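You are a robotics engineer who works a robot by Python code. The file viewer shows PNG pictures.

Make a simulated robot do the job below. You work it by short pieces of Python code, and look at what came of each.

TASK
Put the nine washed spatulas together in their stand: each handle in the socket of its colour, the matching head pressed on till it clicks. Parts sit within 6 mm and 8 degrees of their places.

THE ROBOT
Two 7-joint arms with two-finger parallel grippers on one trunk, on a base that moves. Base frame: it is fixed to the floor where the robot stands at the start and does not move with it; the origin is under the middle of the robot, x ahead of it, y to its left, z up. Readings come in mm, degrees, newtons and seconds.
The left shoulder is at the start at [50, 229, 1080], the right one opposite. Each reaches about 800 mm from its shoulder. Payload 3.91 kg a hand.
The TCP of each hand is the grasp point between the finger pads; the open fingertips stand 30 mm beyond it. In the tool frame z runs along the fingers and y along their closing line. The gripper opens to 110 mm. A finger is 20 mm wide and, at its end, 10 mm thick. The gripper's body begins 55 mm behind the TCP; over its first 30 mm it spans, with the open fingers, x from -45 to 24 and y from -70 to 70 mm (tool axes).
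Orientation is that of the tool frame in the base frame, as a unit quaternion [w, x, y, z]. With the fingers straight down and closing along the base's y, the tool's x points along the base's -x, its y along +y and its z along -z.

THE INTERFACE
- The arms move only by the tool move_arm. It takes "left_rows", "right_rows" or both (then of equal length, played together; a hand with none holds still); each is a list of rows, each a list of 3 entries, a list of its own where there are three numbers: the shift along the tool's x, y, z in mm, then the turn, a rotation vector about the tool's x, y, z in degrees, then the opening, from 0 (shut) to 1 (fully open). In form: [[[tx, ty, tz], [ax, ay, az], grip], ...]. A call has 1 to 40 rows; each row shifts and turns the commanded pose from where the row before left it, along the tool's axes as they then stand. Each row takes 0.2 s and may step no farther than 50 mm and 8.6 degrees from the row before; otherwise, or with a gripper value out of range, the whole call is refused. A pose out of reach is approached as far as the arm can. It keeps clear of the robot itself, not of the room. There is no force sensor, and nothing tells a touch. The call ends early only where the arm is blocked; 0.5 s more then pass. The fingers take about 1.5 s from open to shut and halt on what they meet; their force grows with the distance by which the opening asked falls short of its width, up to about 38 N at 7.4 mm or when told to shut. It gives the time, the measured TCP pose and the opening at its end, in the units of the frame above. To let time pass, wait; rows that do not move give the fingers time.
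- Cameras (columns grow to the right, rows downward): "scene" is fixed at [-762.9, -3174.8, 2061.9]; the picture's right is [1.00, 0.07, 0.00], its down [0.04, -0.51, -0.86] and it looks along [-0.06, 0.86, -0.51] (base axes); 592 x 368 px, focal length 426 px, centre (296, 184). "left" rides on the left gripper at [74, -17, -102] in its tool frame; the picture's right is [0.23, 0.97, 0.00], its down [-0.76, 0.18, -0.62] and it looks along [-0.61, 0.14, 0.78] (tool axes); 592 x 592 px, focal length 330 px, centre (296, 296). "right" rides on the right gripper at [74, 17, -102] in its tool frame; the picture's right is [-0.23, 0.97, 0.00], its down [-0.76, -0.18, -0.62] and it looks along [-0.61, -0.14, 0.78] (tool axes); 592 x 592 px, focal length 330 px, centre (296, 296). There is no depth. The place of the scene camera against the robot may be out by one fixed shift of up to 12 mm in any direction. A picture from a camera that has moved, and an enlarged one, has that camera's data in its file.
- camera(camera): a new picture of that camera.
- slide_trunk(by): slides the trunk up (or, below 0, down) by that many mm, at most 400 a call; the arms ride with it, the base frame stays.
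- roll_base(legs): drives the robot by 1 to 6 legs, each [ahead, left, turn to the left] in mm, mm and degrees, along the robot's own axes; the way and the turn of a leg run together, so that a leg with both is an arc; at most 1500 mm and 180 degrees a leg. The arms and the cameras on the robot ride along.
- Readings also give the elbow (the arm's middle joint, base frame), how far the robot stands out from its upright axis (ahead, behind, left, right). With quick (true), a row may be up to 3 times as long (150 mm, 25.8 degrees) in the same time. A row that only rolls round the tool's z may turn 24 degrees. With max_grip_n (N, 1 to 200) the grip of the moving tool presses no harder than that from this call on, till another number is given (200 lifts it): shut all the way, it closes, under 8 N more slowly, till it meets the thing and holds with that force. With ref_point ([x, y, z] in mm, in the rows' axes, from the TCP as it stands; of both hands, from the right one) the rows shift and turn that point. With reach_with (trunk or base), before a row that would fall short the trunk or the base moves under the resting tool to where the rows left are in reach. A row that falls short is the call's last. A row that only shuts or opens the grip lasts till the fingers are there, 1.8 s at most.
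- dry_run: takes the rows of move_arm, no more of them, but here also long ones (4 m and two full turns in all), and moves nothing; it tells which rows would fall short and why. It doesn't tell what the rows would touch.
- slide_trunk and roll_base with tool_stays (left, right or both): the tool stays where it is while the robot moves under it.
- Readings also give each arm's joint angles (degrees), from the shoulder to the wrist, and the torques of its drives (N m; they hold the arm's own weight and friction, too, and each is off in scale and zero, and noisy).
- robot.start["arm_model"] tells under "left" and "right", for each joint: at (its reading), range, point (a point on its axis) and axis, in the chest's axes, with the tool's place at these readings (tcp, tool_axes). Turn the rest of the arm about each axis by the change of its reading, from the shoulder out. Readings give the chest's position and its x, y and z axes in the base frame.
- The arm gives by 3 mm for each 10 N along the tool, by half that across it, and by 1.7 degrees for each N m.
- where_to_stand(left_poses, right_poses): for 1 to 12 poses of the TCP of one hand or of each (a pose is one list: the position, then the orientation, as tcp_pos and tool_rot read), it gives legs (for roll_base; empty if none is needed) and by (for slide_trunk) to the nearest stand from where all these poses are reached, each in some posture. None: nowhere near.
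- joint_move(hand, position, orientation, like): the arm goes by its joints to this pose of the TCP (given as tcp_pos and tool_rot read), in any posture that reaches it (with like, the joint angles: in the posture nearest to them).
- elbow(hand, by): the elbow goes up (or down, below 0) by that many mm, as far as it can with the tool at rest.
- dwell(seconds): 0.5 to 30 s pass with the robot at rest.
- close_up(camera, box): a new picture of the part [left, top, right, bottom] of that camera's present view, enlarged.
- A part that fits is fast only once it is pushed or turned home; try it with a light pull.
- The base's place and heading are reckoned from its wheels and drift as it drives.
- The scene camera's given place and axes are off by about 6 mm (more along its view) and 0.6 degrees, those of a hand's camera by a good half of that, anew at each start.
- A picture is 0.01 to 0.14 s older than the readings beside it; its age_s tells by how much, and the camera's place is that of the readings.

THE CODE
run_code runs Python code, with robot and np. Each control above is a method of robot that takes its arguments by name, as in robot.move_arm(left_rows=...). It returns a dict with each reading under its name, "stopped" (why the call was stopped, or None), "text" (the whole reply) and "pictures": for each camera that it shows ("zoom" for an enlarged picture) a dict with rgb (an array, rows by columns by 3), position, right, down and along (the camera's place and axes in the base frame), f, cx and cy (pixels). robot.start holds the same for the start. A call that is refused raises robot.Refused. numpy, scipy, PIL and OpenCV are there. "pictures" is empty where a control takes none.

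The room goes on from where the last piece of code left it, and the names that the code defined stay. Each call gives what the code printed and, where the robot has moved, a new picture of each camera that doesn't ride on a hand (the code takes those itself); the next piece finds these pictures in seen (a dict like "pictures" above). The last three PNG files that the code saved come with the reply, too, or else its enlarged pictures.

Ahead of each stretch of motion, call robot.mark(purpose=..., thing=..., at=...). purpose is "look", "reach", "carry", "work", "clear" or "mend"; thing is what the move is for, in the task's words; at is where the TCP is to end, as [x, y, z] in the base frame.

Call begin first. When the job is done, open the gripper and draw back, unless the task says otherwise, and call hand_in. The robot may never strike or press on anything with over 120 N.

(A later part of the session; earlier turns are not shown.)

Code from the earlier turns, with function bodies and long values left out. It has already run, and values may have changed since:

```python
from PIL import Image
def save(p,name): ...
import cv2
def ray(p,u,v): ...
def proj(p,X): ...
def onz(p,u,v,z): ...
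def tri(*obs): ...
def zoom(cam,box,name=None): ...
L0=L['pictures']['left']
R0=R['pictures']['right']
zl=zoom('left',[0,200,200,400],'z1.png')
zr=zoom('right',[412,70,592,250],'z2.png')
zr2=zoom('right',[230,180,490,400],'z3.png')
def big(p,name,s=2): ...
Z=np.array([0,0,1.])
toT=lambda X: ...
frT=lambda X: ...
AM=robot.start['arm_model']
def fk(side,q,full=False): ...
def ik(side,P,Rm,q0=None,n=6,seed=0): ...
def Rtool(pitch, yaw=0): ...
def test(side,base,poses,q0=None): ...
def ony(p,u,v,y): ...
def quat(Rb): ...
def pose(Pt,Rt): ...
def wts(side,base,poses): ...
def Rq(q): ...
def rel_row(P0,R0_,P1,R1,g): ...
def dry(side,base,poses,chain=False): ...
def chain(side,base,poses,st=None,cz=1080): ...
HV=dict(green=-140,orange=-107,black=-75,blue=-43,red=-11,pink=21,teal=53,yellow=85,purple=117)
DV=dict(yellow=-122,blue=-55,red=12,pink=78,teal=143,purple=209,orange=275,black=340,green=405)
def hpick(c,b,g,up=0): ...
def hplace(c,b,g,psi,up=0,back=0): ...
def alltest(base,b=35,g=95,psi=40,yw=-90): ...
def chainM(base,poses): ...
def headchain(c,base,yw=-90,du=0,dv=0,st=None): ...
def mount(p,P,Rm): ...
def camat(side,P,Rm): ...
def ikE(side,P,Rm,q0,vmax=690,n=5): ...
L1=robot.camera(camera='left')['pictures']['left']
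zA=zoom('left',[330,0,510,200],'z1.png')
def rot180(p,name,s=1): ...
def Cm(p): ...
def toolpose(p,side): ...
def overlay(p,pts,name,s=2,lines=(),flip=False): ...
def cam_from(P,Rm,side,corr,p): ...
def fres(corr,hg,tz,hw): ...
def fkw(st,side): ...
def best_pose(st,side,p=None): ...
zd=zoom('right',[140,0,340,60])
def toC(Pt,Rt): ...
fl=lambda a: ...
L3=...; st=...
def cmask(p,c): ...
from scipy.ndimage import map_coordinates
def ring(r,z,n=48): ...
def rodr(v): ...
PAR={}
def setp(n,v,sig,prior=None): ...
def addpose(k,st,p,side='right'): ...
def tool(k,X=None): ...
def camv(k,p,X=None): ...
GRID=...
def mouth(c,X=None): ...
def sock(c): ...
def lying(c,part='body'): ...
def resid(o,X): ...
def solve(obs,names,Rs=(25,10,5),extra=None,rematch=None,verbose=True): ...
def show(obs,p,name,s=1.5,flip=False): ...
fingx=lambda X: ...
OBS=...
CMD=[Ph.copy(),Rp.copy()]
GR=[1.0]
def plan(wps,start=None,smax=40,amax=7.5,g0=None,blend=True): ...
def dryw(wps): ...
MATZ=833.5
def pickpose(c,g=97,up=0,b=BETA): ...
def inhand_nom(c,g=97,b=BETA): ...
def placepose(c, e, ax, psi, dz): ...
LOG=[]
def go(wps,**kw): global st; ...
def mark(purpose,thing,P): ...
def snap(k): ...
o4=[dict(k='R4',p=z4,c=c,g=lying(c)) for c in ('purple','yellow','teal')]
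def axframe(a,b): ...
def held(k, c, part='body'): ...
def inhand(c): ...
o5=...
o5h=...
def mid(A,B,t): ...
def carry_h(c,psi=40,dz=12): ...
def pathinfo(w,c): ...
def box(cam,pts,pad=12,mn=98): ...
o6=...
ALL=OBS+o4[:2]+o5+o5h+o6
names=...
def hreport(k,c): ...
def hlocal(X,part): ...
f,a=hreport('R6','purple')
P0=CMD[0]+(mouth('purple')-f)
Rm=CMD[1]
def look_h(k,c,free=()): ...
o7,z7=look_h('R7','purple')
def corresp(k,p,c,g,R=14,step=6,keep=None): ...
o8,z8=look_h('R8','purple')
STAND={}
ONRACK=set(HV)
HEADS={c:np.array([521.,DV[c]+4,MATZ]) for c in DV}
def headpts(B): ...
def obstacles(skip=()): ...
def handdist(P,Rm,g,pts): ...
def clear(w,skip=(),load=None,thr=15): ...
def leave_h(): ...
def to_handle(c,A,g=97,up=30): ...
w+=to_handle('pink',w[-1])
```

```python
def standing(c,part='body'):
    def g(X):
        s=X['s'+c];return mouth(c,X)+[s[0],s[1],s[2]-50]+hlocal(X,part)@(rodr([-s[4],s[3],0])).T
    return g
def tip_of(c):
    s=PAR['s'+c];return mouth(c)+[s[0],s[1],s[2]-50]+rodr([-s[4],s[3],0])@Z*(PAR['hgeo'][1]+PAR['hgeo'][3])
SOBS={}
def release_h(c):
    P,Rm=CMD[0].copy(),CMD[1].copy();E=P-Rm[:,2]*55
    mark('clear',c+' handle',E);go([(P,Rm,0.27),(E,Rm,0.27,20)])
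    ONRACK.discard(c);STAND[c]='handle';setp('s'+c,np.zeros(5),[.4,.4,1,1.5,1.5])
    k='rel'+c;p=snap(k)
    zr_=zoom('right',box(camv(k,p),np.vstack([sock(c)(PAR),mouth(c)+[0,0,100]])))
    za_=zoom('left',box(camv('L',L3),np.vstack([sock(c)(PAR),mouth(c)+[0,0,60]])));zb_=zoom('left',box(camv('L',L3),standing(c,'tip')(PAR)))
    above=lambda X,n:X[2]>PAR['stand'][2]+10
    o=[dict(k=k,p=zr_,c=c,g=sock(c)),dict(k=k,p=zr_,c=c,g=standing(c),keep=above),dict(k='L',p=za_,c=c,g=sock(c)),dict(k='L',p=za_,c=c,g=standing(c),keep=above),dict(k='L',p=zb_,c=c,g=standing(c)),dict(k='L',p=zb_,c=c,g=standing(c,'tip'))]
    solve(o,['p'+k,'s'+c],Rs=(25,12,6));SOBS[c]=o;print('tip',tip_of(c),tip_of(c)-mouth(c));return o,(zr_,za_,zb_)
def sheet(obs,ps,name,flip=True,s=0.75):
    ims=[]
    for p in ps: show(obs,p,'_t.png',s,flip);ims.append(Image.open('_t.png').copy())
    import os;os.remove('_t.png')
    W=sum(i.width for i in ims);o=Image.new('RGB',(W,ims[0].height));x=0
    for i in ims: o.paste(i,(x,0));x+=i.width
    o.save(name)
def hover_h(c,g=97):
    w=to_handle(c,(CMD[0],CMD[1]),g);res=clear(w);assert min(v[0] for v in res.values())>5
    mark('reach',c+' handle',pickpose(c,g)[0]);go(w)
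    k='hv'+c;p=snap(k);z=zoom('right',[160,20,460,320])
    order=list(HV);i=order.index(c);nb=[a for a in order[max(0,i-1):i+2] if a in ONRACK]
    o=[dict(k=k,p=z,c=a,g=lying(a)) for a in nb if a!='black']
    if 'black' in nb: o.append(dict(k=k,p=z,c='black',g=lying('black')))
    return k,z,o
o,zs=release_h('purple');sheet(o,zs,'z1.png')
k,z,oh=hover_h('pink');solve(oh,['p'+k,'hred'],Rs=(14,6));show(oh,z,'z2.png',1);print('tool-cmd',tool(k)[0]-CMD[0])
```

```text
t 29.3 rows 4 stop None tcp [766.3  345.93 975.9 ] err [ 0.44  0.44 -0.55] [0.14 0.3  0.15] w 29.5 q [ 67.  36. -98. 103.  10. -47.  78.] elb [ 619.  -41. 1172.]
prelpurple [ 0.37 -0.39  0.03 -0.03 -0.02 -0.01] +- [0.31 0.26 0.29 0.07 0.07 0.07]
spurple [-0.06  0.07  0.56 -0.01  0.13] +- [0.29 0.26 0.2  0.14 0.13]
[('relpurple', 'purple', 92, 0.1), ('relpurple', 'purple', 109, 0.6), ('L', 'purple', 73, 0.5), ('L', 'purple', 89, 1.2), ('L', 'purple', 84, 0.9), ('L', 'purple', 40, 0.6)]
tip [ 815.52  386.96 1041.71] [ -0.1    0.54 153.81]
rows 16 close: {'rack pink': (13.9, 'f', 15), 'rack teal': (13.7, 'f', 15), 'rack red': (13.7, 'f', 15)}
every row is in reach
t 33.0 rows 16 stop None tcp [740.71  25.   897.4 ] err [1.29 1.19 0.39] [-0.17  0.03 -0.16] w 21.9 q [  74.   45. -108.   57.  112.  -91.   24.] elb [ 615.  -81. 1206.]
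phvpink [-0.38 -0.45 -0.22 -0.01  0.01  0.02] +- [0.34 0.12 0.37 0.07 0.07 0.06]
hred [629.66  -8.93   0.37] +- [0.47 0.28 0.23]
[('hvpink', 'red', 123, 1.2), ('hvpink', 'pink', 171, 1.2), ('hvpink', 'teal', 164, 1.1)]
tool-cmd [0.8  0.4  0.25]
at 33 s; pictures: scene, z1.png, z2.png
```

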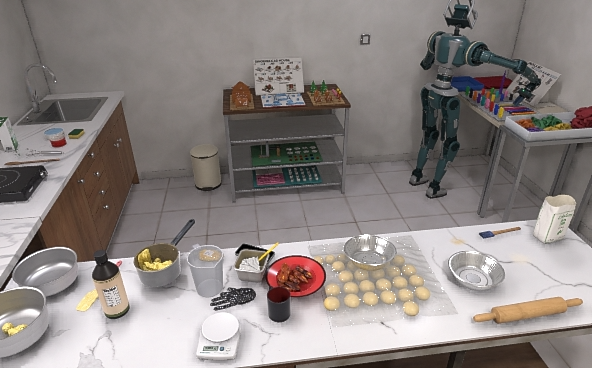

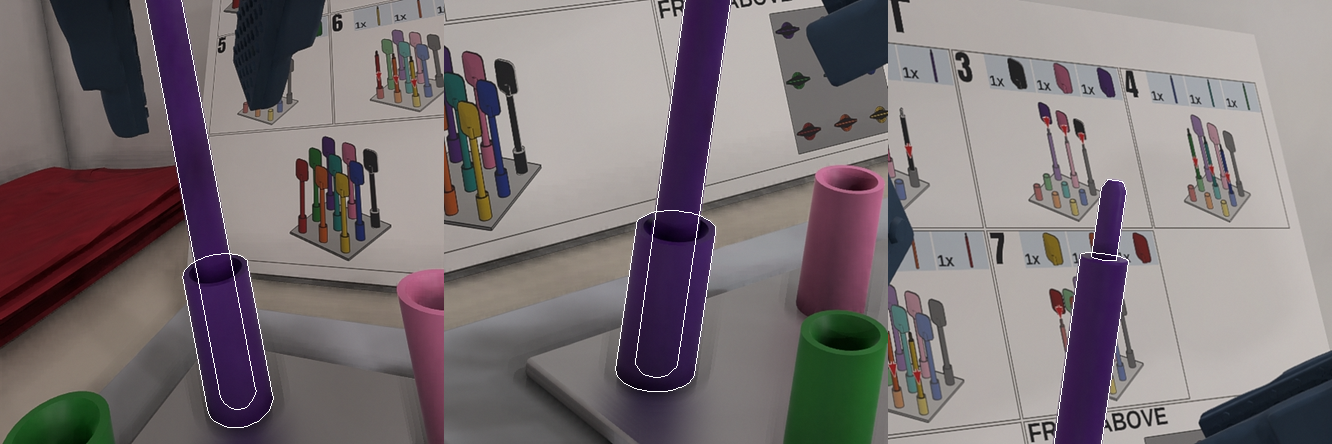

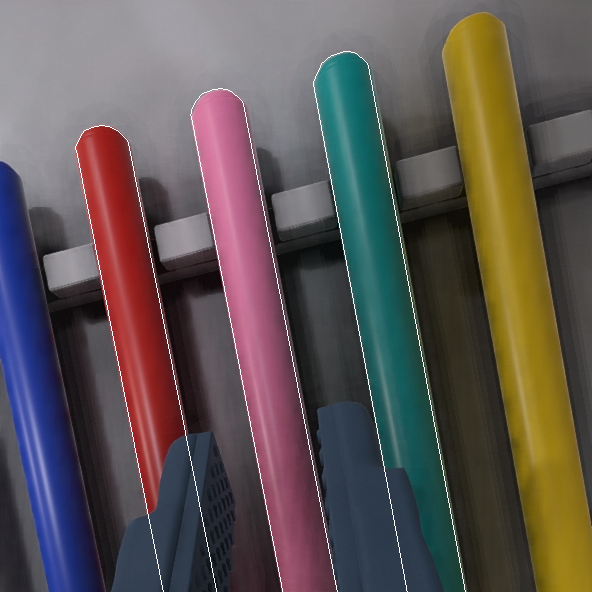

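```python
ALL=OBS+o4[:2]+o5+o5h+o6+SOBS['purple']+oh
names=['mright','mleft','fing','stand','sgeo','hgeo','rackz','hpurple','hyellow','hteal','hpink','hred','pR2','pR3','pR4','pR5','pR6','ipurple','spurple','prelpurple','phvpink']
solve(ALL,names,Rs=(6,),extra=fingx)
def grab_h(c,k,g=97):
    B=tool(k)[0]-CMD[0];P,Rm=pickpose(c,g)
    go([(P-B,Rm,0.2,12),(P-B,Rm,0.0)])
    w=st['right_gripper_width'];assert 11<w<16,w
    e,ax=inhand_nom(c,g);setp('i'+c,[*(e+[0,.3,0]),0.3,0.3],[1.5,.6,1.5,1.,.5]);ONRACK.discard(c)
    return P-B,Rm
def hload(c):
    e,ax=inhand(c);return np.array([[*(e+ax*s),7.3] for s in np.arange(5,200,10)])
def carry_to(c,psi=40,dz=12):
    P,Rm=CMD[0].copy(),CMD[1].copy()
    lift=[(P+[0,0,14],Rm,0,14),(P+[0,0,50],Rm,0,36)]
    sv=list(CMD);CMD[0]=lift[-1][0];w=lift+carry_h(c,psi,dz);CMD[0]=sv[0]
    res=clear(w,load=hload(c));return w,res
c='pink';grab_h(c,'hv'+c);w,res=carry_to(c)
```

```text
mright [-0.4  -0.66  5.12  0.23 -0.22  0.06] +- [0.33 0.24 0.36 0.08 0.07 0.05]
mleft [ 1.45 -3.49 -1.74  0.1   0.26  0.04] +- [0.8  0.77 0.65 0.09 0.07 0.06]
fing [55.94 30.05  9.72] +- [0.21 0.54 0.1 ]
stand [736.26 305.87 887.78   0.52] +- [0.33 0.24 0.37 0.06]
sgeo [80.04 12.89 50.18] +- [0.09 0.03 0.17]
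hgeo [  7.48 179.56   3.85  23.73   2.7    7.42] +- [0.05 0.4  0.05 0.31 0.33 0.05]
rackz [847.65] +- [0.5]
hpurple [628.44 119.23   0.52] +- [0.48 0.28 0.09]
hyellow [628.68  87.35   0.44] +- [0.48 0.29 0.09]
hteal [629.08  55.17   0.52] +- [0.46 0.3  0.09]
hpink [629.25  23.37   0.44] +- [0.5  0.34 0.09]
hred [629.69  -8.7    0.49] +- [0.6  0.43 0.21]
pR2 [ 0.03 -0.35  0.08 -0.04 -0.02  0.04] +- [0.38 0.39 0.4  0.06 0.06 0.05]
pR3 [ 0.33  0.    0.28  0.   -0.01 -0.04] +- [0.28 0.24 0.3  0.06 0.06 0.05]
pR4 [-0.12  0.1  -0.13  0.    0.   -0.01] +- [0.35 0.24 0.38 0.07 0.07 0.06]
pR5 [-0.03  0.7  -0.27  0.01  0.02 -0.02] +- [0.27 0.24 0.27 0.06 0.06 0.05]
pR6 [ 0.09  0.35 -0.14  0.02 -0.    0.  ] +- [0.36 0.32 0.34 0.06 0.07 0.07]
ipurple [79.36  0.25 79.05  0.33  0.25] +- [0.33 0.19 0.49 0.09 0.16]
spurple [-0.07  0.26  0.47 -0.01  0.05] +- [0.26 0.23 0.39 0.15 0.13]
prelpurple [ 0.09 -0.37  0.07 -0.02 -0.01 -0.01] +- [0.36 0.33 0.36 0.07 0.07 0.07]
phvpink [-0.24 -0.25  0.07 -0.    0.01  0.01] +- [0.35 0.28 0.38 0.07 0.07 0.06]
[('R2', 'purple', 34, 0.1), ('R2', 'pink', 42, 0.2), ('R2', 'black', 44, 0.1), ('R2', 'green', 29, 0.1), ('R2', 'teal', 35, 0.1), ('R2', 'blue', 40, 0.1), ('R2', 'red', 35, 0.1), ('R2', 'orange', 46, 0.1), ('R2', 'yellow', 50, 0.2), ('L', 'purple', 53, 0.4), ('L', 'pink', 43, 0.3), ('L', 'black', 38, 0.4), ('L', 'green', 59, 0.3), ('L', 'teal', 51, 0.3), ('L', 'blue', 47, 0.2), ('L', 'red', 70, 0.2), ('L', 'orange', 60, 0.4), ('L', 'yellow', 52, 0.3), ('R3', 'yellow', 108, 0.3), ('R3', 'orange', 56, 0.3), ('R2', 'purple', 162, 0.5), ('R2', 'purple', 19, 0.4), ('R2', 'yellow', 164, 0.3), ('R2', 'yellow', 18, 0.3), ('R2', 'teal', 113, 0.4), ('R2', 'teal', 20, 0.6), ('R2', 'pink', 152, 0.6), ('R2', 'pink', 19, 0.2), ('R3', 'purple', 194, 0.6), ('R3',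 'yellow', 187, 0.3), ('R3', 'teal', 134, 0.5), ('R4', 'purple', 169, 0.7), ('R4', 'yellow', 132, 0.3), ('R5', 'yellow', 117, 0.4), ('R5', 'blue', 84, 0.2), ('R5', 'teal', 123, 0.3), ('R5', 'pink', 175, 0.4), ('R5', 'purple', 163, 0.6), ('L', 'purple', 113, 0.3), ('L', 'purple', 20, 0.3), ('R6', 'purple', 23, 0.1), ('R6', 'purple', 130, 1.1), ('L', 'purple', 88, 0.4), ('L', 'purple', 65, 0.6), ('L', 'purple', 89, 0.3), ('L', 'purple', 36, 0.3), ('relpurple', 'purple', 92, 0.2), ('relpurple', 'purple', 109, 0.5), ('L', 'purple', 73, 0.2), ('L', 'purple', 89, 0.3), ('L', 'purple', 84, 0.3), ('L', 'purple', 40, 0.3), ('hvpink', 'red', 123, 0.3), ('hvpink', 'pink', 170, 0.6), ('hvpink', 'teal', 166, 0.6)]
t 34.4 rows 4 stop None tcp [740.35  25.69 867.  ] err [1.48 2.07 0.53] [-0.17  0.03 -0.08] w 13.5 q [  70.   42. -108.   52.  112.  -89.   21.] elb [ 614.  -67. 1185.]
rows 18 close: {'sock pink': (6.9, 'load', 17), 'rack teal': (8.0, 'f', 0), 'rack red': (6.8, 'f', 0)}
every row is in reach
at 34 s; pictures: scene
```

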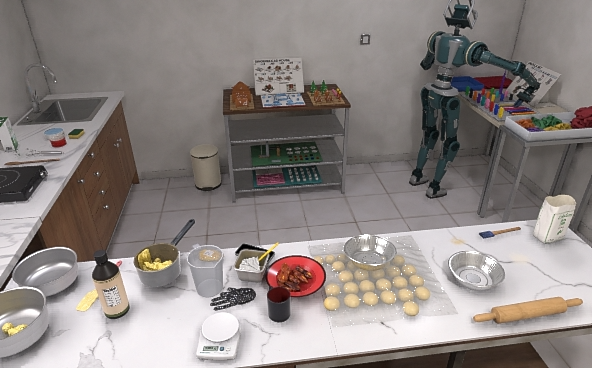

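```python
def look_h(k,c,free=(),Rs=(25,12,6)):
    p=snap(k)
    zr_=zoom('right',box(camv(k,p),np.vstack([sock(c)(PAR),held(k,c)(PAR)[:96]])))
    za_=zoom('left',box(camv('L',L3),np.vstack([sock(c)(PAR),mouth(c)+[0,0,45]])));zb_=zoom('left',box(camv('L',L3),held(k,c,'tip')(PAR)))
    above=lambda X,n:X[2]>PAR['stand'][2]+6
    o=[dict(k=k,p=zr_,c=c,g=sock(c)),dict(k=k,p=zr_,c=c,g=held(k,c),keep=above),dict(k='L',p=za_,c=c,g=sock(c)),dict(k='L',p=za_,c=c,g=held(k,c),keep=above),dict(k='L',p=zb_,c=c,g=held(k,c)),dict(k='L',p=zb_,c=c,g=held(k,c,'tip'))]
    solve(o,['p'+k]+list(free),Rs=Rs);return o,(zr_,za_,zb_)
mark('carry',c+' handle',w[-1][0]-[0,0,62]);go(w)
o,zs=look_h('pre'+c,c,['i'+c]);f,a=hreport('pre'+c,c);sheet(o,zs,'z1.png');PRE={c:o}
```

```text
t 38.5 rows 18 stop None tcp [ 802.02  294.83 1011.  ] err [1.12 0.91 0.77] [ 0.14 -0.02  0.2 ] w 13.5 q [ 72.  45. -97. 105.  18. -40.  71.] elb [ 608.  -83. 1205.]
pprepink [-0.3  -0.23 -0.54 -0.01  0.02 -0.  ] +- [0.31 0.23 0.26 0.07 0.07 0.07]
ipink [78.96  0.08 78.89  0.13  0.01] +- [0.18 0.13 0.44 0.08 0.17]
[('prepink', 'pink', 24, 0.1), ('prepink', 'pink', 180, 0.5), ('L', 'pink', 84, 0.8), ('L', 'pink', 85, 0.9), ('L', 'pink', 88, 0.6), ('L', 'pink', 34, 0.1)]
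foot-mouth [ 0.97  0.89 12.77] lean deg [-0.27  0.04] tool-cmd [0.91 0.97 0.14]
at 38 s; pictures: scene, z1.png
```

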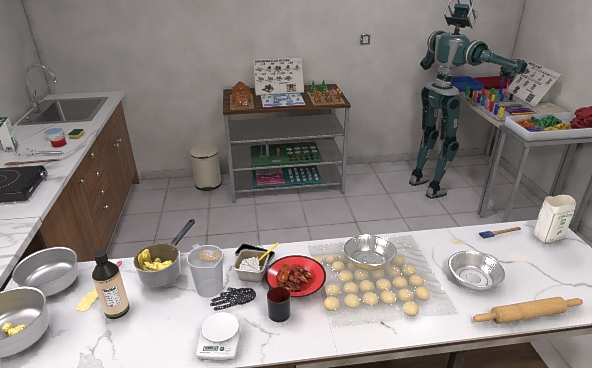

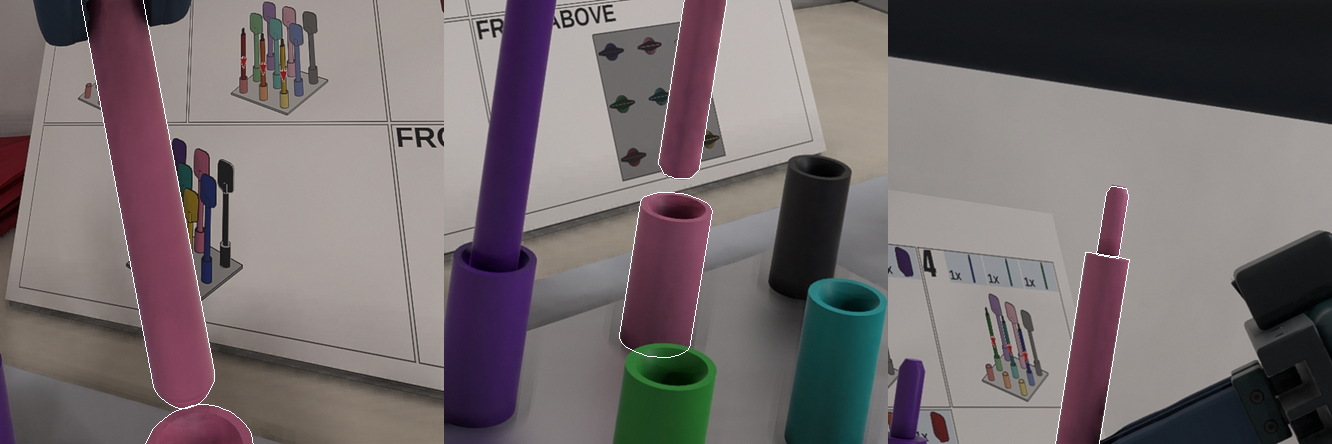

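```python
def insert_h(c):
    k='pre'+c;P,Rm=tool(k);e,ax=inhand(c);f=P+Rm@e;a=Rm@ax
    assert np.linalg.norm((f-mouth(c))[:2])<5 and 6<(f-mouth(c))[2]<20
    dR=rodr(np.degrees(np.cross(a,Z)));R1_=dR@CMD[1]
    P0=CMD[0]+(mouth(c)-dR@Rm@e-P)
    go([(P0+[0,0,4],R1_,0,9),(P0+[0,0,-8],R1_,0,6),(P0+[0,0,-44],R1_,0,12),(P0+[0,0,-52.5],R1_,0,4.3)])
    ez=LOG[-1][3][2]-(P-LOG[-2][1])[2];print('give',ez,LOG[-2][-1],LOG[-1][-1]);assert ez<5
insert_h(c)
o,zs=release_h(c);sheet(o,zs,'z1.png')
c='black';k,z,oh=hover_h(c);solve([x for x in oh if x['c']!='black'],['p'+k,'hblue','horange'],Rs=(14,6));show(oh,z,'z2.png',1);print('tool-cmd',tool(k)[0]-CMD[0])
```

```text
t 40.3 rows 8 stop None tcp [801.2  292.96 948.6 ] err [0.74 0.01 3.58] [ 0.07 -0.4   0.26] w 13.5 q [ 64.  42. -96.  98.   8. -36.  76.] elb [ 603.  -76. 1166.]
give 3.442060959960031 [15.92, 1.72, 8.35, 2.59, -0.42, 0.3, 0.03] [12.97, 1.13, 6.17, 1.94, -0.13, 0.12, 0.15]
t 41.8 rows 4 stop None tcp [766.8  263.79 978.7 ] err [ 0.92 -0.18  2.22] [ 0.26 -0.09  0.27] w 29.8 q [ 64.  51. -96. 111.   9. -40.  75.] elb [ 587. -117. 1182.]
prelpink [ 0.01 -0.36 -0.39 -0.02  0.01 -0.01] +- [0.34 0.28 0.35 0.07 0.07 0.07]
spink [ 0.31  0.12  0.32  0.16 -0.01] +- [0.25 0.25 0.22 0.13 0.13]
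[('relpink', 'pink', 79, 0.3), ('relpink', 'pink', 107, 0.3), ('L', 'pink', 76, 0.3), ('L', 'pink', 89, 0.8), ('L', 'pink', 90, 0.3), ('L', 'pink', 33, 0.2)]
tip [ 817.16  306.68 1041.38] [  0.87   0.09 153.6 ]
rows 16 close: {'rack black': (13.9, 'f', 15), 'rack blue': (13.7, 'f', 15), 'rack orange': (13.7, 'f', 15)}
every row is in reach
t 45.4 rows 16 stop None tcp [741.16 -71.77 896.  ] err [ 1.1   0.4  -1.01] [0.08 0.4  0.19] w 21.8 q [  73.   50. -111.   50.  112.  -93.   11.] elb [ 595. -110. 1208.]
phvblack [-0.08 -0.02  0.09  0.    0.01 -0.  ] +- [0.43 0.42 0.43 0.07 0.07 0.07]
hblue [630.02 -41.11   0.55] +- [0.62 0.47 0.17]
horange [ 630.61 -104.86    0.53] +- [0.6  0.48 0.2 ]
[('hvblack', 'orange', 124, 0.2), ('hvblack', 'blue', 166, 0.3)]
tool-cmd [ 1.08  0.71 -0.72]
at 45 s; pictures: scene, z1.png, z2.png
```

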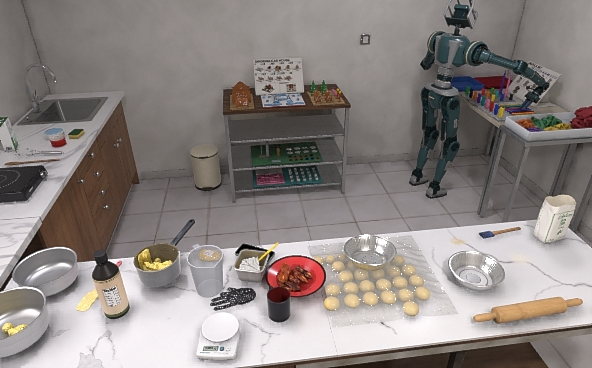

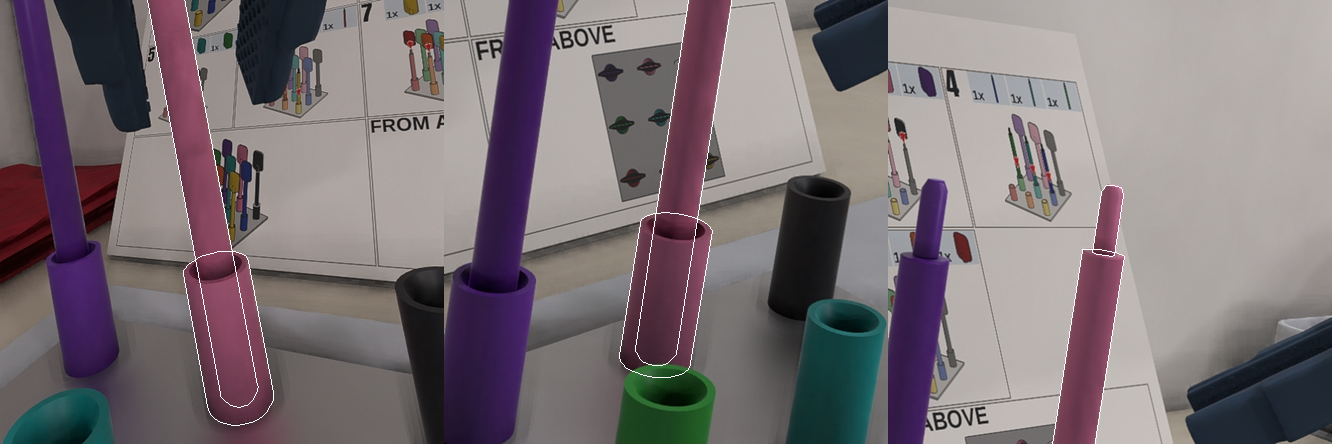

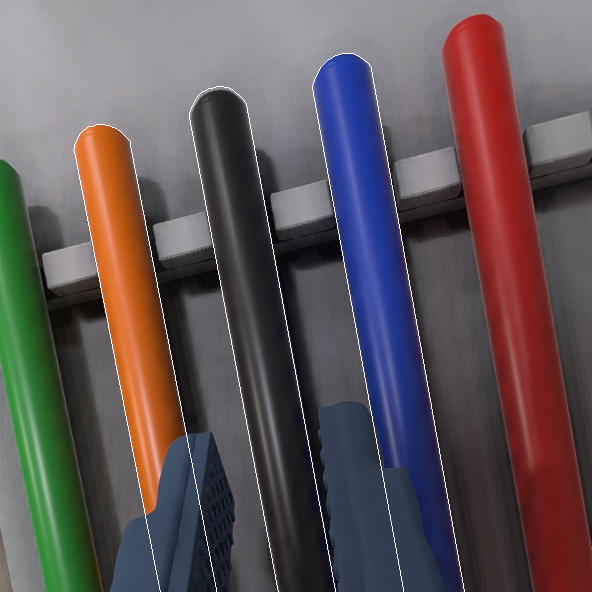

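```python
PAR['hblack']=(PAR['hblue']+PAR['horange'])/2
setp('hgreen',PAR['horange']+[.3,-32,0],[2,1.5,.5])
def grab_h(c,k,g=97):
    B=tool(k)[0]-CMD[0]+[0,.6,0];P,Rm=pickpose(c,g)
    go([(P-B,Rm,0.2,12),(P-B,Rm,0.0)])
    w=st['right_gripper_width'];assert 11<w<16,w
    e,ax=inhand_nom(c,g);setp('i'+c,[*(e+[-.3,.15,0]),0.2,0.1],[1.5,.6,1.5,1.,.5]);ONRACK.discard(c)
def do_carry(c,psi=40):
    w,res=carry_to(c,psi);assert min(v[0] for v in res.values())>4
    mark('carry',c+' handle',w[-1][0]-[0,0,62]);go(w)
    o,zs=look_h('pre'+c,c,['i'+c]);hreport('pre'+c,c);sheet(o,zs,'z1.png');PRE[c]=o
grab_h(c,'hv'+c);do_carry(c)
```

```text
t 46.9 rows 4 stop None tcp [741.21 -71.99 868.4 ] err [1.43 1.26 0.67] [ 0.13 -0.22  0.09] w 13.8 q [  70.   47. -112.   44.  114.  -90.    7.] elb [ 600.  -95. 1192.]
rows 18 close: {'sock black': (6.9, 'load', 17), 'rack blue': (8.6, 'f', 0), 'rack orange': (6.0, 'f', 0)}
every row is in reach
t 51.0 rows 18 stop None tcp [ 801.82  213.66 1009.8 ] err [ 0.06 -0.1  -0.22] [-0.07 -0.02 -0.15] w 13.8 q [ 70.  59. -96. 110.  20. -32.  66.] elb [ 572. -147. 1214.]
ppreblack [ 0.18  0.06  0.14  0.   -0.01 -0.  ] +- [0.3  0.23 0.26 0.07 0.07 0.07]
iblack [78.91  0.15 80.52  0.32  0.06] +- [0.18 0.14 0.44 0.08 0.19]
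[('preblack', 'black', 26, 0.1), ('preblack', 'black', 163, 0.2), ('L', 'black', 69, 0.5), ('L', 'black', 79, 0.4), ('L', 'black', 88, 0.4), ('L', 'black', 32, 0.1)]
foot-mouth [ 1.44  0.84 11.7 ] lean deg [-0.04  0.13] tool-cmd [0.32 0.18 0.19]
at 51 s; pictures: scene, z1.png
```

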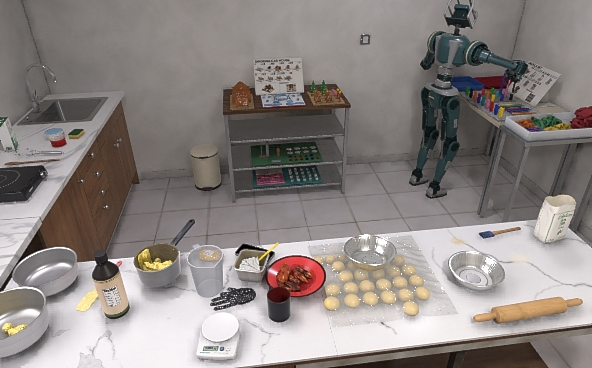

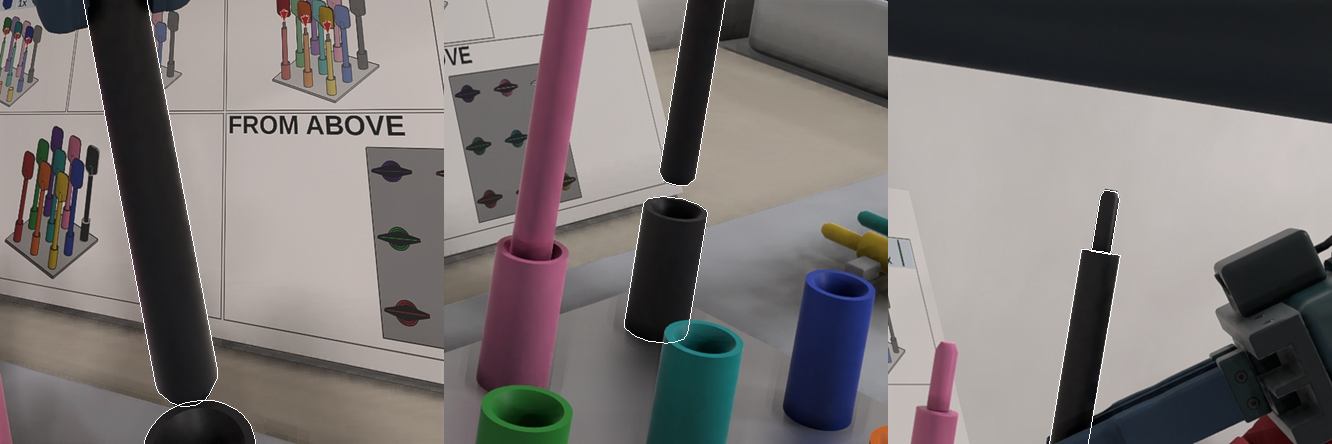

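```python
insert_h(c)
o,zs=release_h(c);sheet(o,zs,'z1.png')
zg=zoom('left',[100,0,230,130]);rot180(zg,'z2.png',1.5)
```

```text
t 52.9 rows 8 stop None tcp [799.29 214.73 948.6 ] err [-1.09  2.06  2.81] [-0.18 -0.16 -0.17] w 13.8 q [ 60.  56. -94. 104.   7. -29.  73.] elb [ 568. -139. 1181.]
give 2.619148188527788 [14.62, 2.69, 7.76, 2.36, -0.23, 0.35, 0.1] [12.27, 2.49, 6.07, 2.23, -0.04, 0.12, 0.08]
t 54.4 rows 4 stop None tcp [768.08 183.32 978.2 ] err [ 2.31 -0.28  1.06] [-0.18 -0.16 -0.17] w 29.6 q [ 61.  65. -93. 115.   8. -31.  72.] elb [ 542. -171. 1201.]
prelblack [-0.51  0.24 -0.28  0.01  0.03  0.01] +- [0.34 0.27 0.32 0.07 0.07 0.07]
sblack [-0.31  0.05  0.43 -0.04  0.05] +- [0.24 0.26 0.24 0.12 0.15]
[('relblack', 'black', 78, 0.3), ('relblack', 'black', 108, 0.4), ('L', 'black', 63, 0.3), ('L', 'black', 82, 0.5), ('L', 'black', 81, 0.5), ('L', 'black', 31, 0.1)]
tip [ 816.58  226.8  1041.5 ] [ -0.44   0.23 153.72]
at 54 s; pictures: scene, z1.png, z2.png
```

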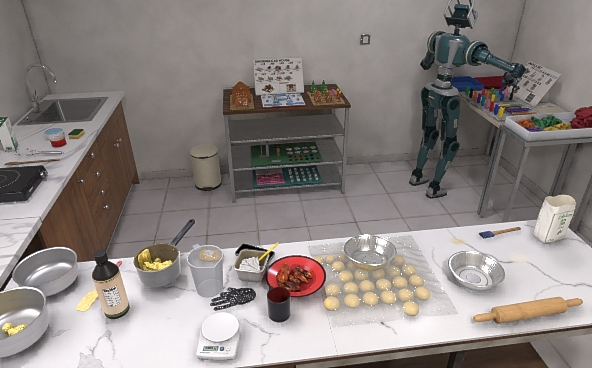

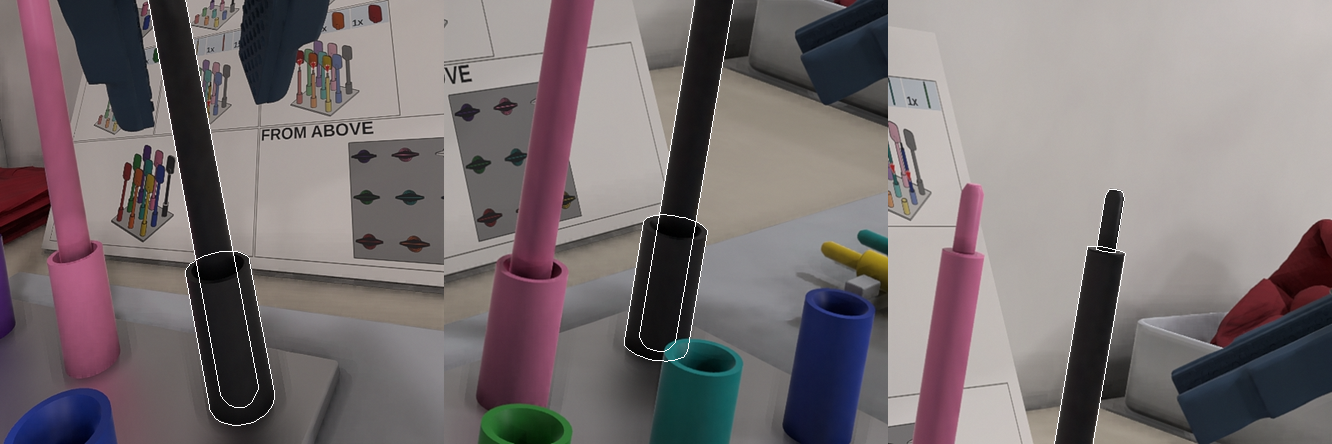

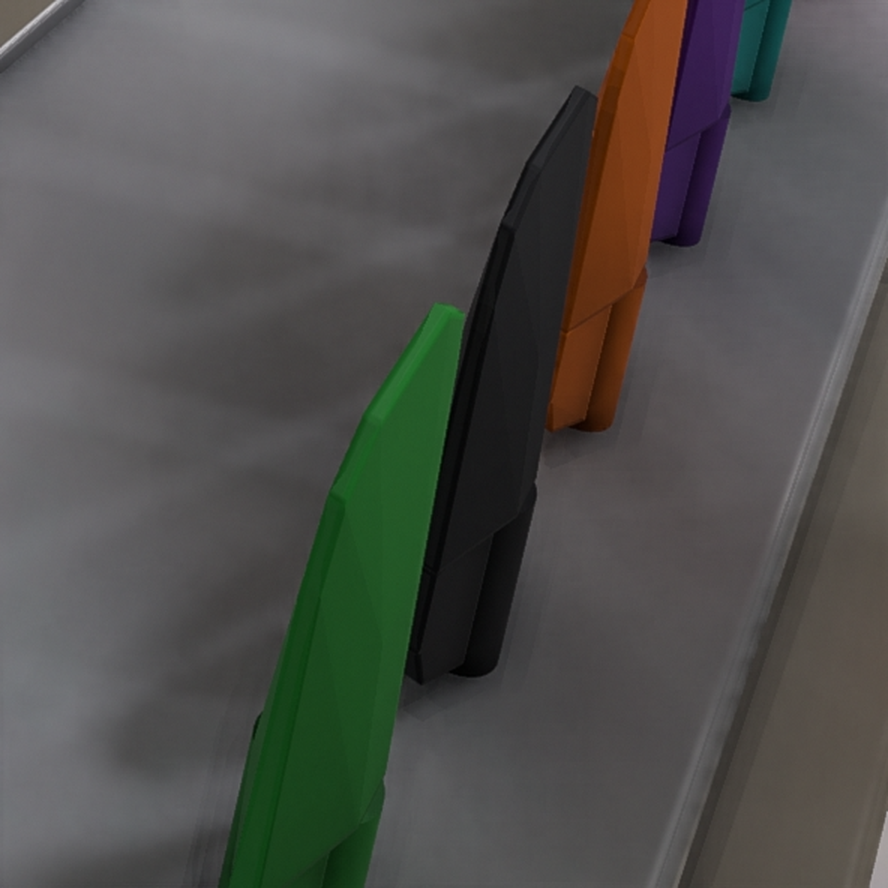

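```python
setp('dgeo',[7.8,27,26,20,6,66,21,76,12,80,2.2,1.5,5,7,6,45],[1,3,2,3,3,5,3,4,4,4,.7,.5,1.5,1,1.5,5])
def dlocal(X,part):
    rb,hb,W,yb,zc,z2,y3,z3,y4,H,te,tt,tb,tr,tr2,zr2_=X['dgeo']
    if part=='boss': return np.vstack([ring(rb,0,32),ring(rb,hb,32)])
    pts=[(tb,5,0),(te+.5,yb,0),(te,W,zc),(te,W,hb),(tt+.3,W,z2),(tt,y3,z3),(tt,y4,H),(tr,0.1,hb),(tr2,0.1,zr2_)]
    return np.array([[sx*a,sy*b_,c_] for a,b_,c_ in pts for sx in (-1,1) for sy in (-1,1)])
def onmat(n,part):
    def g(X):
        d=X[n];return np.array([d[0],d[1],X['matz'][0]])+dlocal(X,part)@rodr([0,0,d[2]]).T
    return g
setp('matz',[833.4],[.7])
def addpose0(k,p,side,P,q):
    addpose(k,{side+'_tcp_pos':P,side+'_tool_rot':q,side+'_joint angles':AM[side]['at'],'chest axes':np.eye(3),'chest position':[0,0,0]},p,side)
addpose0('L0',L0,'left',[318.8,369.3,1090.2],[0,.001,1,0]);addpose0('R0',R0,'right',[415.5,37.8,1092.9],[-.001,0,1,0]);addpose0('L1',L1,'left',[397.8,225.1,1082.6],[0.306,0.567,0.726,-0.241])
for c in DV: setp('d0'+c,[527,DV[c],0],[6,6,2])
zl3f=L0;D0=[]
def both(k,p,c,n): return [dict(k=k,p=p,c=c,g=onmat(n,part)) for part in ('boss','blade')]
for c in ('yellow','blue','red'): D0+=both('R0',zr2,c,'d0'+c)+both('L1',zA,c,'d0'+c)
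for c in ('teal','pink'): D0+=both('R0',zr,c,'d0'+c)
D0+=both('L1',zA,'pink','d0pink')+both('L0',zl,'red','d0red')
cs=('yellow','blue','red','teal','pink')
solve(D0,['d0'+c for c in cs],Rs=(30,15),verbose=False)
solve(D0,['d0'+c for c in cs]+['dgeo','pR0','pL1','pL0'],Rs=(15,8,5))
show(D0,zr,'z1.png');show(D0,zA,'z2.png');show(D0,zr2,'z3.png')
```

```text
d0yellow [ 521.42 -121.67    0.01] +- [0.42 0.5  0.5 ]
d0blue [521.79 -55.93   0.05] +- [0.39 0.44 0.46]
d0red [522.18   9.92  -0.03] +- [0.38 0.4  0.38]
d0teal [523.01 141.56  -0.36] +- [0.41 0.45 0.47]
d0pink [522.59  75.64  -0.3 ] +- [0.38 0.4  0.34]
dgeo [ 8.12 27.93 24.76 13.65 11.   64.94 21.98 74.21 12.92 79.06  1.61  0.94  5.76  7.    6.   45.  ] +- [0.11 2.89 0.15 0.72 0.72 1.23 0.48 0.58 0.81 0.38 0.19 0.18 0.34 1.   1.5  5.  ]
pR0 [0.21 0.32 0.21 0.03 0.01 0.03] +- [0.36 0.37 0.4  0.06 0.06 0.06]
pL1 [-0.32 -0.4   0.18 -0.07  0.03 -0.05] +- [0.35 0.38 0.36 0.06 0.06 0.06]
pL0 [ 0.24  0.12  0.03  0.   -0.02  0.03] +- [0.38 0.39 0.4  0.06 0.06 0.06]
[('R0', 'yellow', 7, 0.2), ('R0', 'yellow', 57, 0.4), ('L1', 'yellow', 36, 0.9), ('L1', 'yellow', 76, 0.4), ('R0', 'blue', 7, 0.2), ('R0', 'blue', 60, 0.3), ('L1', 'blue', 40, 3.2), ('L1', 'blue', 92, 0.4), ('R0', 'red', 8, 0.3), ('R0', 'red', 65, 0.3), ('L1', 'red', 23, 0.9), ('L1', 'red', 118, 0.5), ('R0', 'teal', 14, 0.2), ('R0', 'teal', 115, 0.2), ('R0', 'pink', 12, 0.2), ('R0', 'pink', 87, 0.3), ('L1', 'pink', 0, None), ('L1', 'pink', 95, 0.2), ('L0', 'red', 12, 0.4), ('L0', 'red', 89, 0.3)]
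at 54 s; pictures: z1.png, z2.png, z3.png
```

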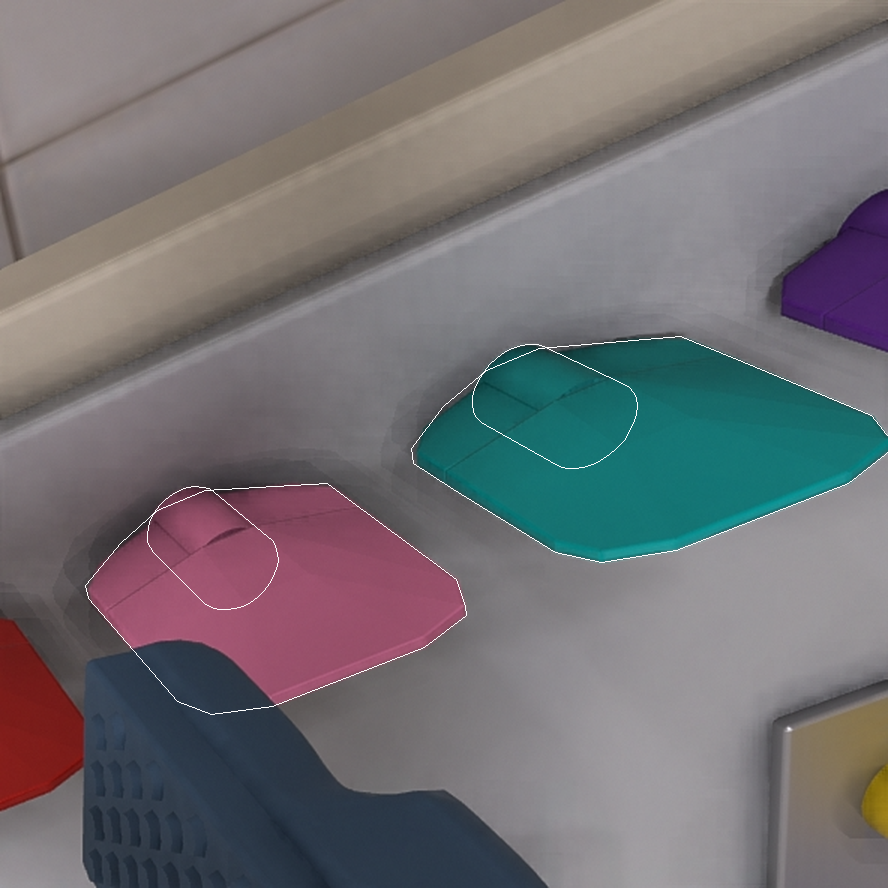

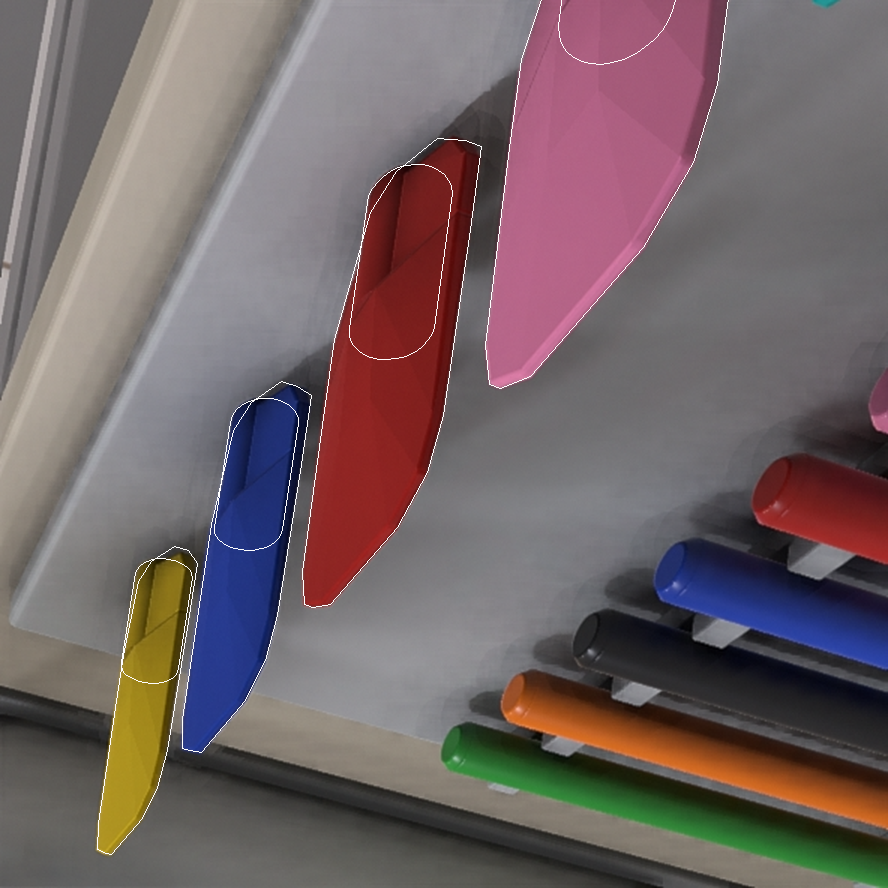

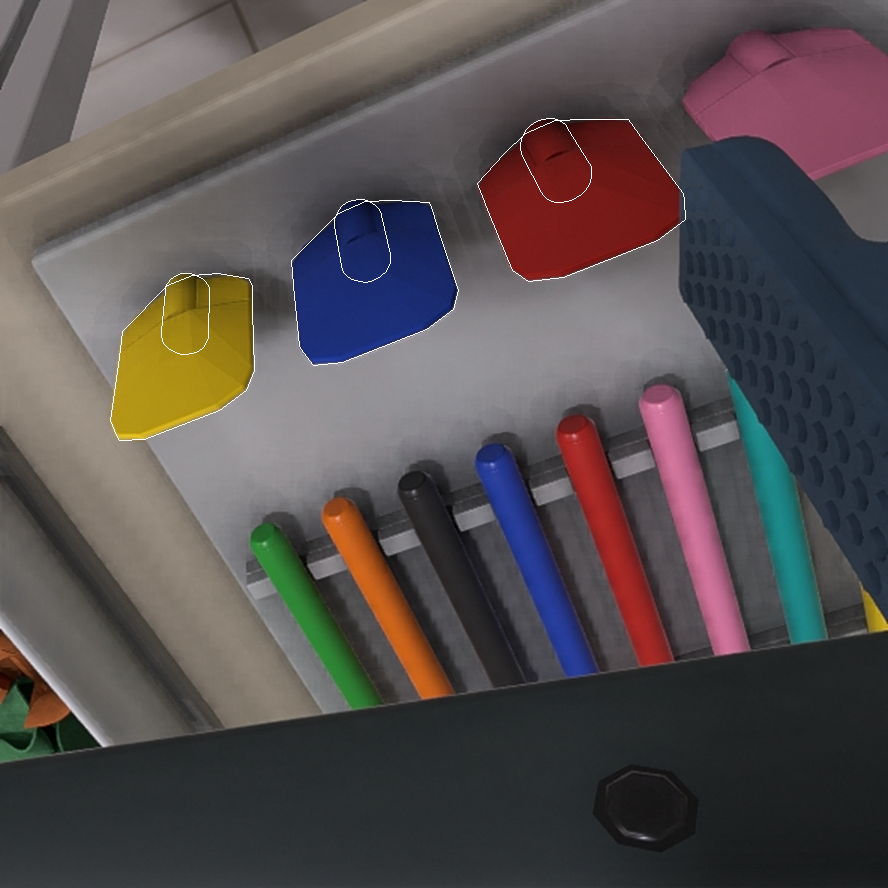

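```python
order=list(DV)
for i,c in enumerate(order): setp('d'+c,[523.5-0.5*i,-118.5+65.9*i,0.4],[3,3,1.5])
D1=[]
for c in ('green','black','orange'): D1+=both('R2',zd,c,'d'+c)+both('L',zg,c,'d'+c)
D1+=both('L',zg,'purple','dpurple')+both('L',zg,'teal','dteal')
solve(D1,['d'+c for c in ('green','black','orange','purple','teal')],Rs=(25,12,6))
show(D1,zd,'z1.png');show(D1,zg,'z2.png',flip=True)
def headpose(c,up=0):
    d=PAR['d'+c];return np.array([d[0],d[1],MATZ+44+up]),Rtool(0,90+d[2])
for c in DV: HEADS[c]=np.array([*PAR['d'+c][:2],MATZ])
def to_head(c,A,up=76):
    B=headpose(c,up);w=[]
    for t,s,dz in ((.35,.3,28),(.75,.7,30),(.97,.95,10)):
        w.append((A[0]+(B[0]-A[0])*s+[0,0,dz],mid(A,B,t)[1],0.3))
    return w+[(B[0],B[1],0.3,15)]
w=to_head('black',CMD);clear(w);print([np.round(a[0]) for a in w])
```

```text
dgreen [520.18 407.55   0.55] +- [0.07 0.26 0.24]
dblack [520.85 342.02   0.51] +- [0.07 0.22 0.28]
dorange [521.31 275.58   0.56] +- [0.07 0.28 0.34]
dpurple [521.81 212.18  -1.04] +- [0.1  0.39 1.34]
dteal [521.15 145.53  -0.59] +- [0.12 0.48 1.43]
[('R2', 'green', 10, 5.3), ('R2', 'green', 49, 0.7), ('L', 'green', 25, 2.1), ('L', 'green', 138, 1.0), ('R2', 'black', 3, 4.7), ('R2', 'black', 26, 0.6), ('L', 'black', 24, 0.9), ('L', 'black', 93, 1.2), ('R2', 'orange', 11, 1.4), ('R2', 'orange', 35, 0.8), ('L', 'orange', 29, 1.7), ('L', 'orange', 64, 0.7), ('L', 'purple', 25, 0.6), ('L', 'purple', 28, 4.5), ('L', 'teal', 16, 5.5), ('L', 'teal', 13, 0.5)]
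rows 13 close: {}
every row is in reach
[array([692., 231., 998.]), array([594., 294., 991.]), array([533., 334., 965.]), array([521., 342., 954.])]
at 54 s; pictures: scene, z1.png, z2.png
```

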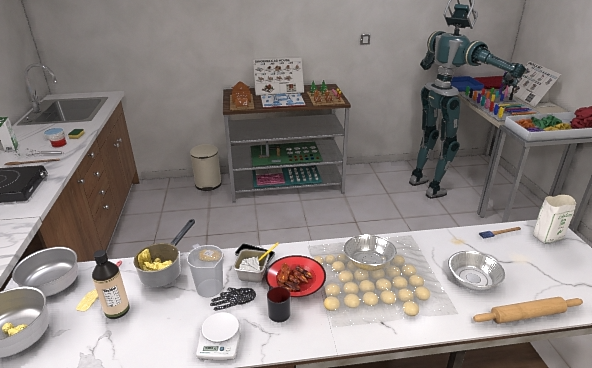

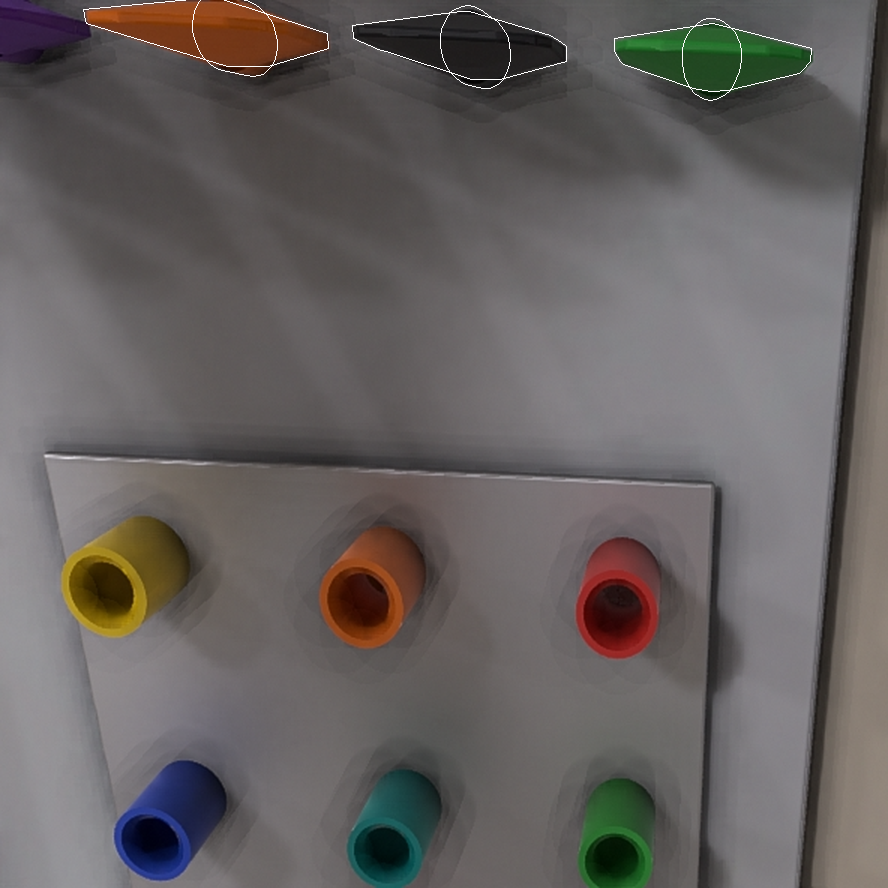

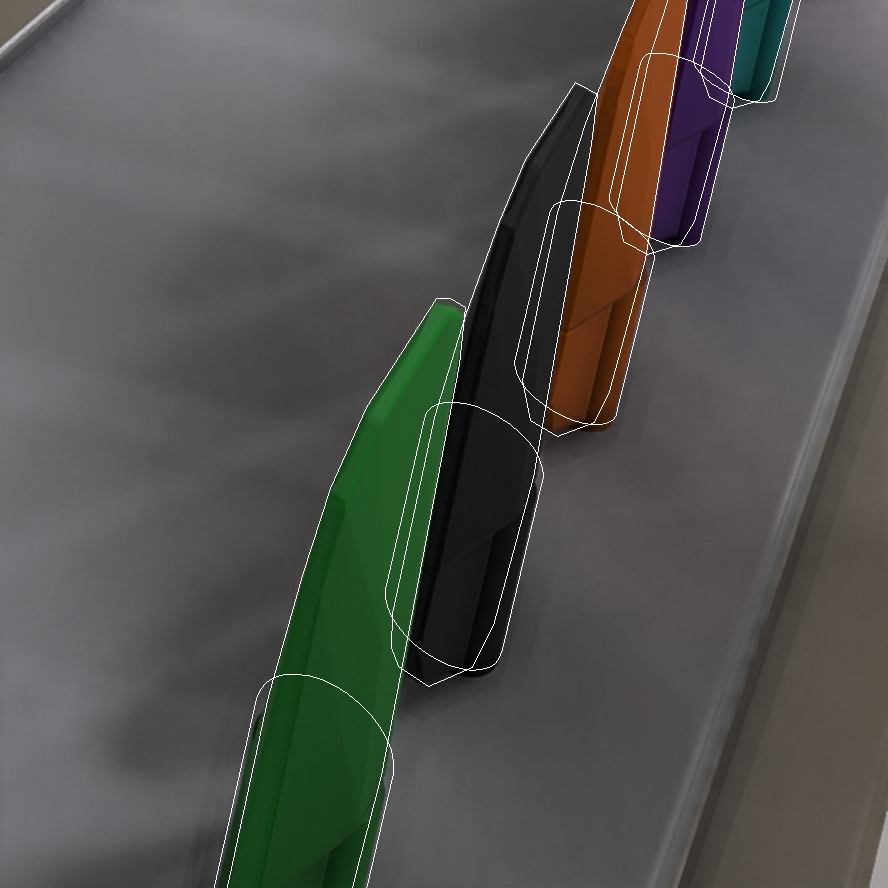

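```python
setp('dgeo',[7.4,27,24.8,15,10,65,22,74.5,13,79.5,1.6,1.0,5,6.5,5.5,45,2],[.5,3,2,3,3,5,3,4,4,4,.7,.5,1.5,1,1.5,5,2])
def dlocal(X,part):
    rb,hb,W,yb,zc,z2,y3,z3,y4,H,te,tt,tb,tr,tr2,zr2_,z0=X['dgeo']
    if part=='boss': return np.vstack([ring(rb,0,32),ring(rb,hb,32)])
    pts=[(tb,5,z0),(te+1,yb,z0),(te,W,zc),(te,W,hb),(tt+.3,W,z2),(tt,y3,z3),(tt,y4,H),(tr,0.1,hb),(tr2,0.1,zr2_)]
    return np.array([[sx*a,sy*b_,c_] for a,b_,c_ in pts for sx in (-1,1) for sy in (-1,1)])
PAR['matz'][0]=832.8
D1b=[o for o in D1 if o['c'] in ('green','black','orange')]
solve(D0+D1b,['d0'+c for c in cs]+['dgeo','pR0','pL1','pL0','matz','dgreen','dblack','dorange'],Rs=(8,5,4))
show(D1b,zg,'z2.png',flip=True)
mark('reach','black head',headpose('black')[0]);go(to_head('black',CMD))
k='dh'+'black';p=snap(k);save(p,'r.png')
z=zoom('right',[170,60,430,320]);zl_=zoom('left',[100,0,230,130])
oh=both(k,z,'black','dblack')+both(k,z,'orange','dorange')+both(k,z,'green','dgreen');show(oh,z,'z1.png')
```

```text
d0yellow [ 521.76 -122.4    -0.18] +- [0.42 0.5  0.42]
d0blue [522.12 -56.42  -0.13] +- [0.39 0.44 0.39]
d0red [522.51   9.59  -0.21] +- [0.37 0.39 0.3 ]
d0teal [523.4  141.59  -0.26] +- [0.41 0.44 0.43]
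d0pink [522.96  75.45  -0.46] +- [0.38 0.4  0.27]
dgeo [ 7.83 28.65 24.86 13.95 12.22 64.69 22.21 74.75 13.03 79.94  1.51  0.86  6.29  7.43  5.5  45.    1.97] +- [0.04 0.47 0.12 1.07 0.73 1.2  0.39 0.48 0.63 0.27 0.13 0.08 0.3  0.1  1.5  5.   0.78]
pR0 [0.18 0.08 0.16 0.   0.   0.01] +- [0.36 0.37 0.38 0.06 0.06 0.06]
pL1 [-0.27 -0.27 -0.   -0.04  0.02 -0.03] +- [0.35 0.38 0.36 0.06 0.06 0.06]
pL0 [ 0.22  0.24 -0.04  0.03 -0.02  0.04] +- [0.38 0.39 0.4  0.06 0.06 0.06]
matz [832.02] +- [0.24]
dgreen [520.24 407.46   0.32] +- [0.06 0.27 0.28]
dblack [520.8  341.62   0.46] +- [0.06 0.27 0.24]
dorange [521.34 275.73   0.38] +- [0.06 0.25 0.33]
[('R0', 'yellow', 7, 0.2), ('R0', 'yellow', 57, 0.4), ('L1', 'yellow', 29, 0.8), ('L1', 'yellow', 75, 0.2), ('R0', 'blue', 7, 0.1), ('R0', 'blue', 60, 0.2), ('L1', 'blue', 19, 0.2), ('L1', 'blue', 91, 0.3), ('R0', 'red', 7, 0.1), ('R0', 'red', 63, 0.2), ('L1', 'red', 20, 0.2), ('L1', 'red', 115, 0.4), ('R0', 'teal', 13, 0.1), ('R0', 'teal', 111, 0.1), ('R0', 'pink', 10, 0.1), ('R0', 'pink', 82, 0.4), ('L1', 'pink', 0, None), ('L1', 'pink', 95, 0.3), ('L0', 'red', 11, 0.1), ('L0', 'red', 87, 0.2), ('R2', 'green', 13, 4.0), ('R2', 'green', 33, 0.8), ('L', 'green', 27, 0.5), ('L', 'green', 136, 0.3), ('R2', 'black', 2, 2.2), ('R2', 'black', 27, 0.4), ('L', 'black', 20, 0.2), ('L', 'black', 89, 0.3), ('R2', 'orange', 9, 0.4), ('R2', 'orange', 36, 0.5), ('L', 'orange', 27, 0.1), ('L', 'orange', 64, 0.6)]
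t 57.4 rows 13 stop None tcp [522.06 341.79 952.9 ] err [ 1.26  0.17 -0.6 ] [-0.09 -0.07  0.  ] w 33.6 q [  85.   13. -112.  114.   76.  -72.   30.] elb [ 650.   89. 1240.]
at 57 s; pictures: scene, z2.png, r.png, z1.png
```

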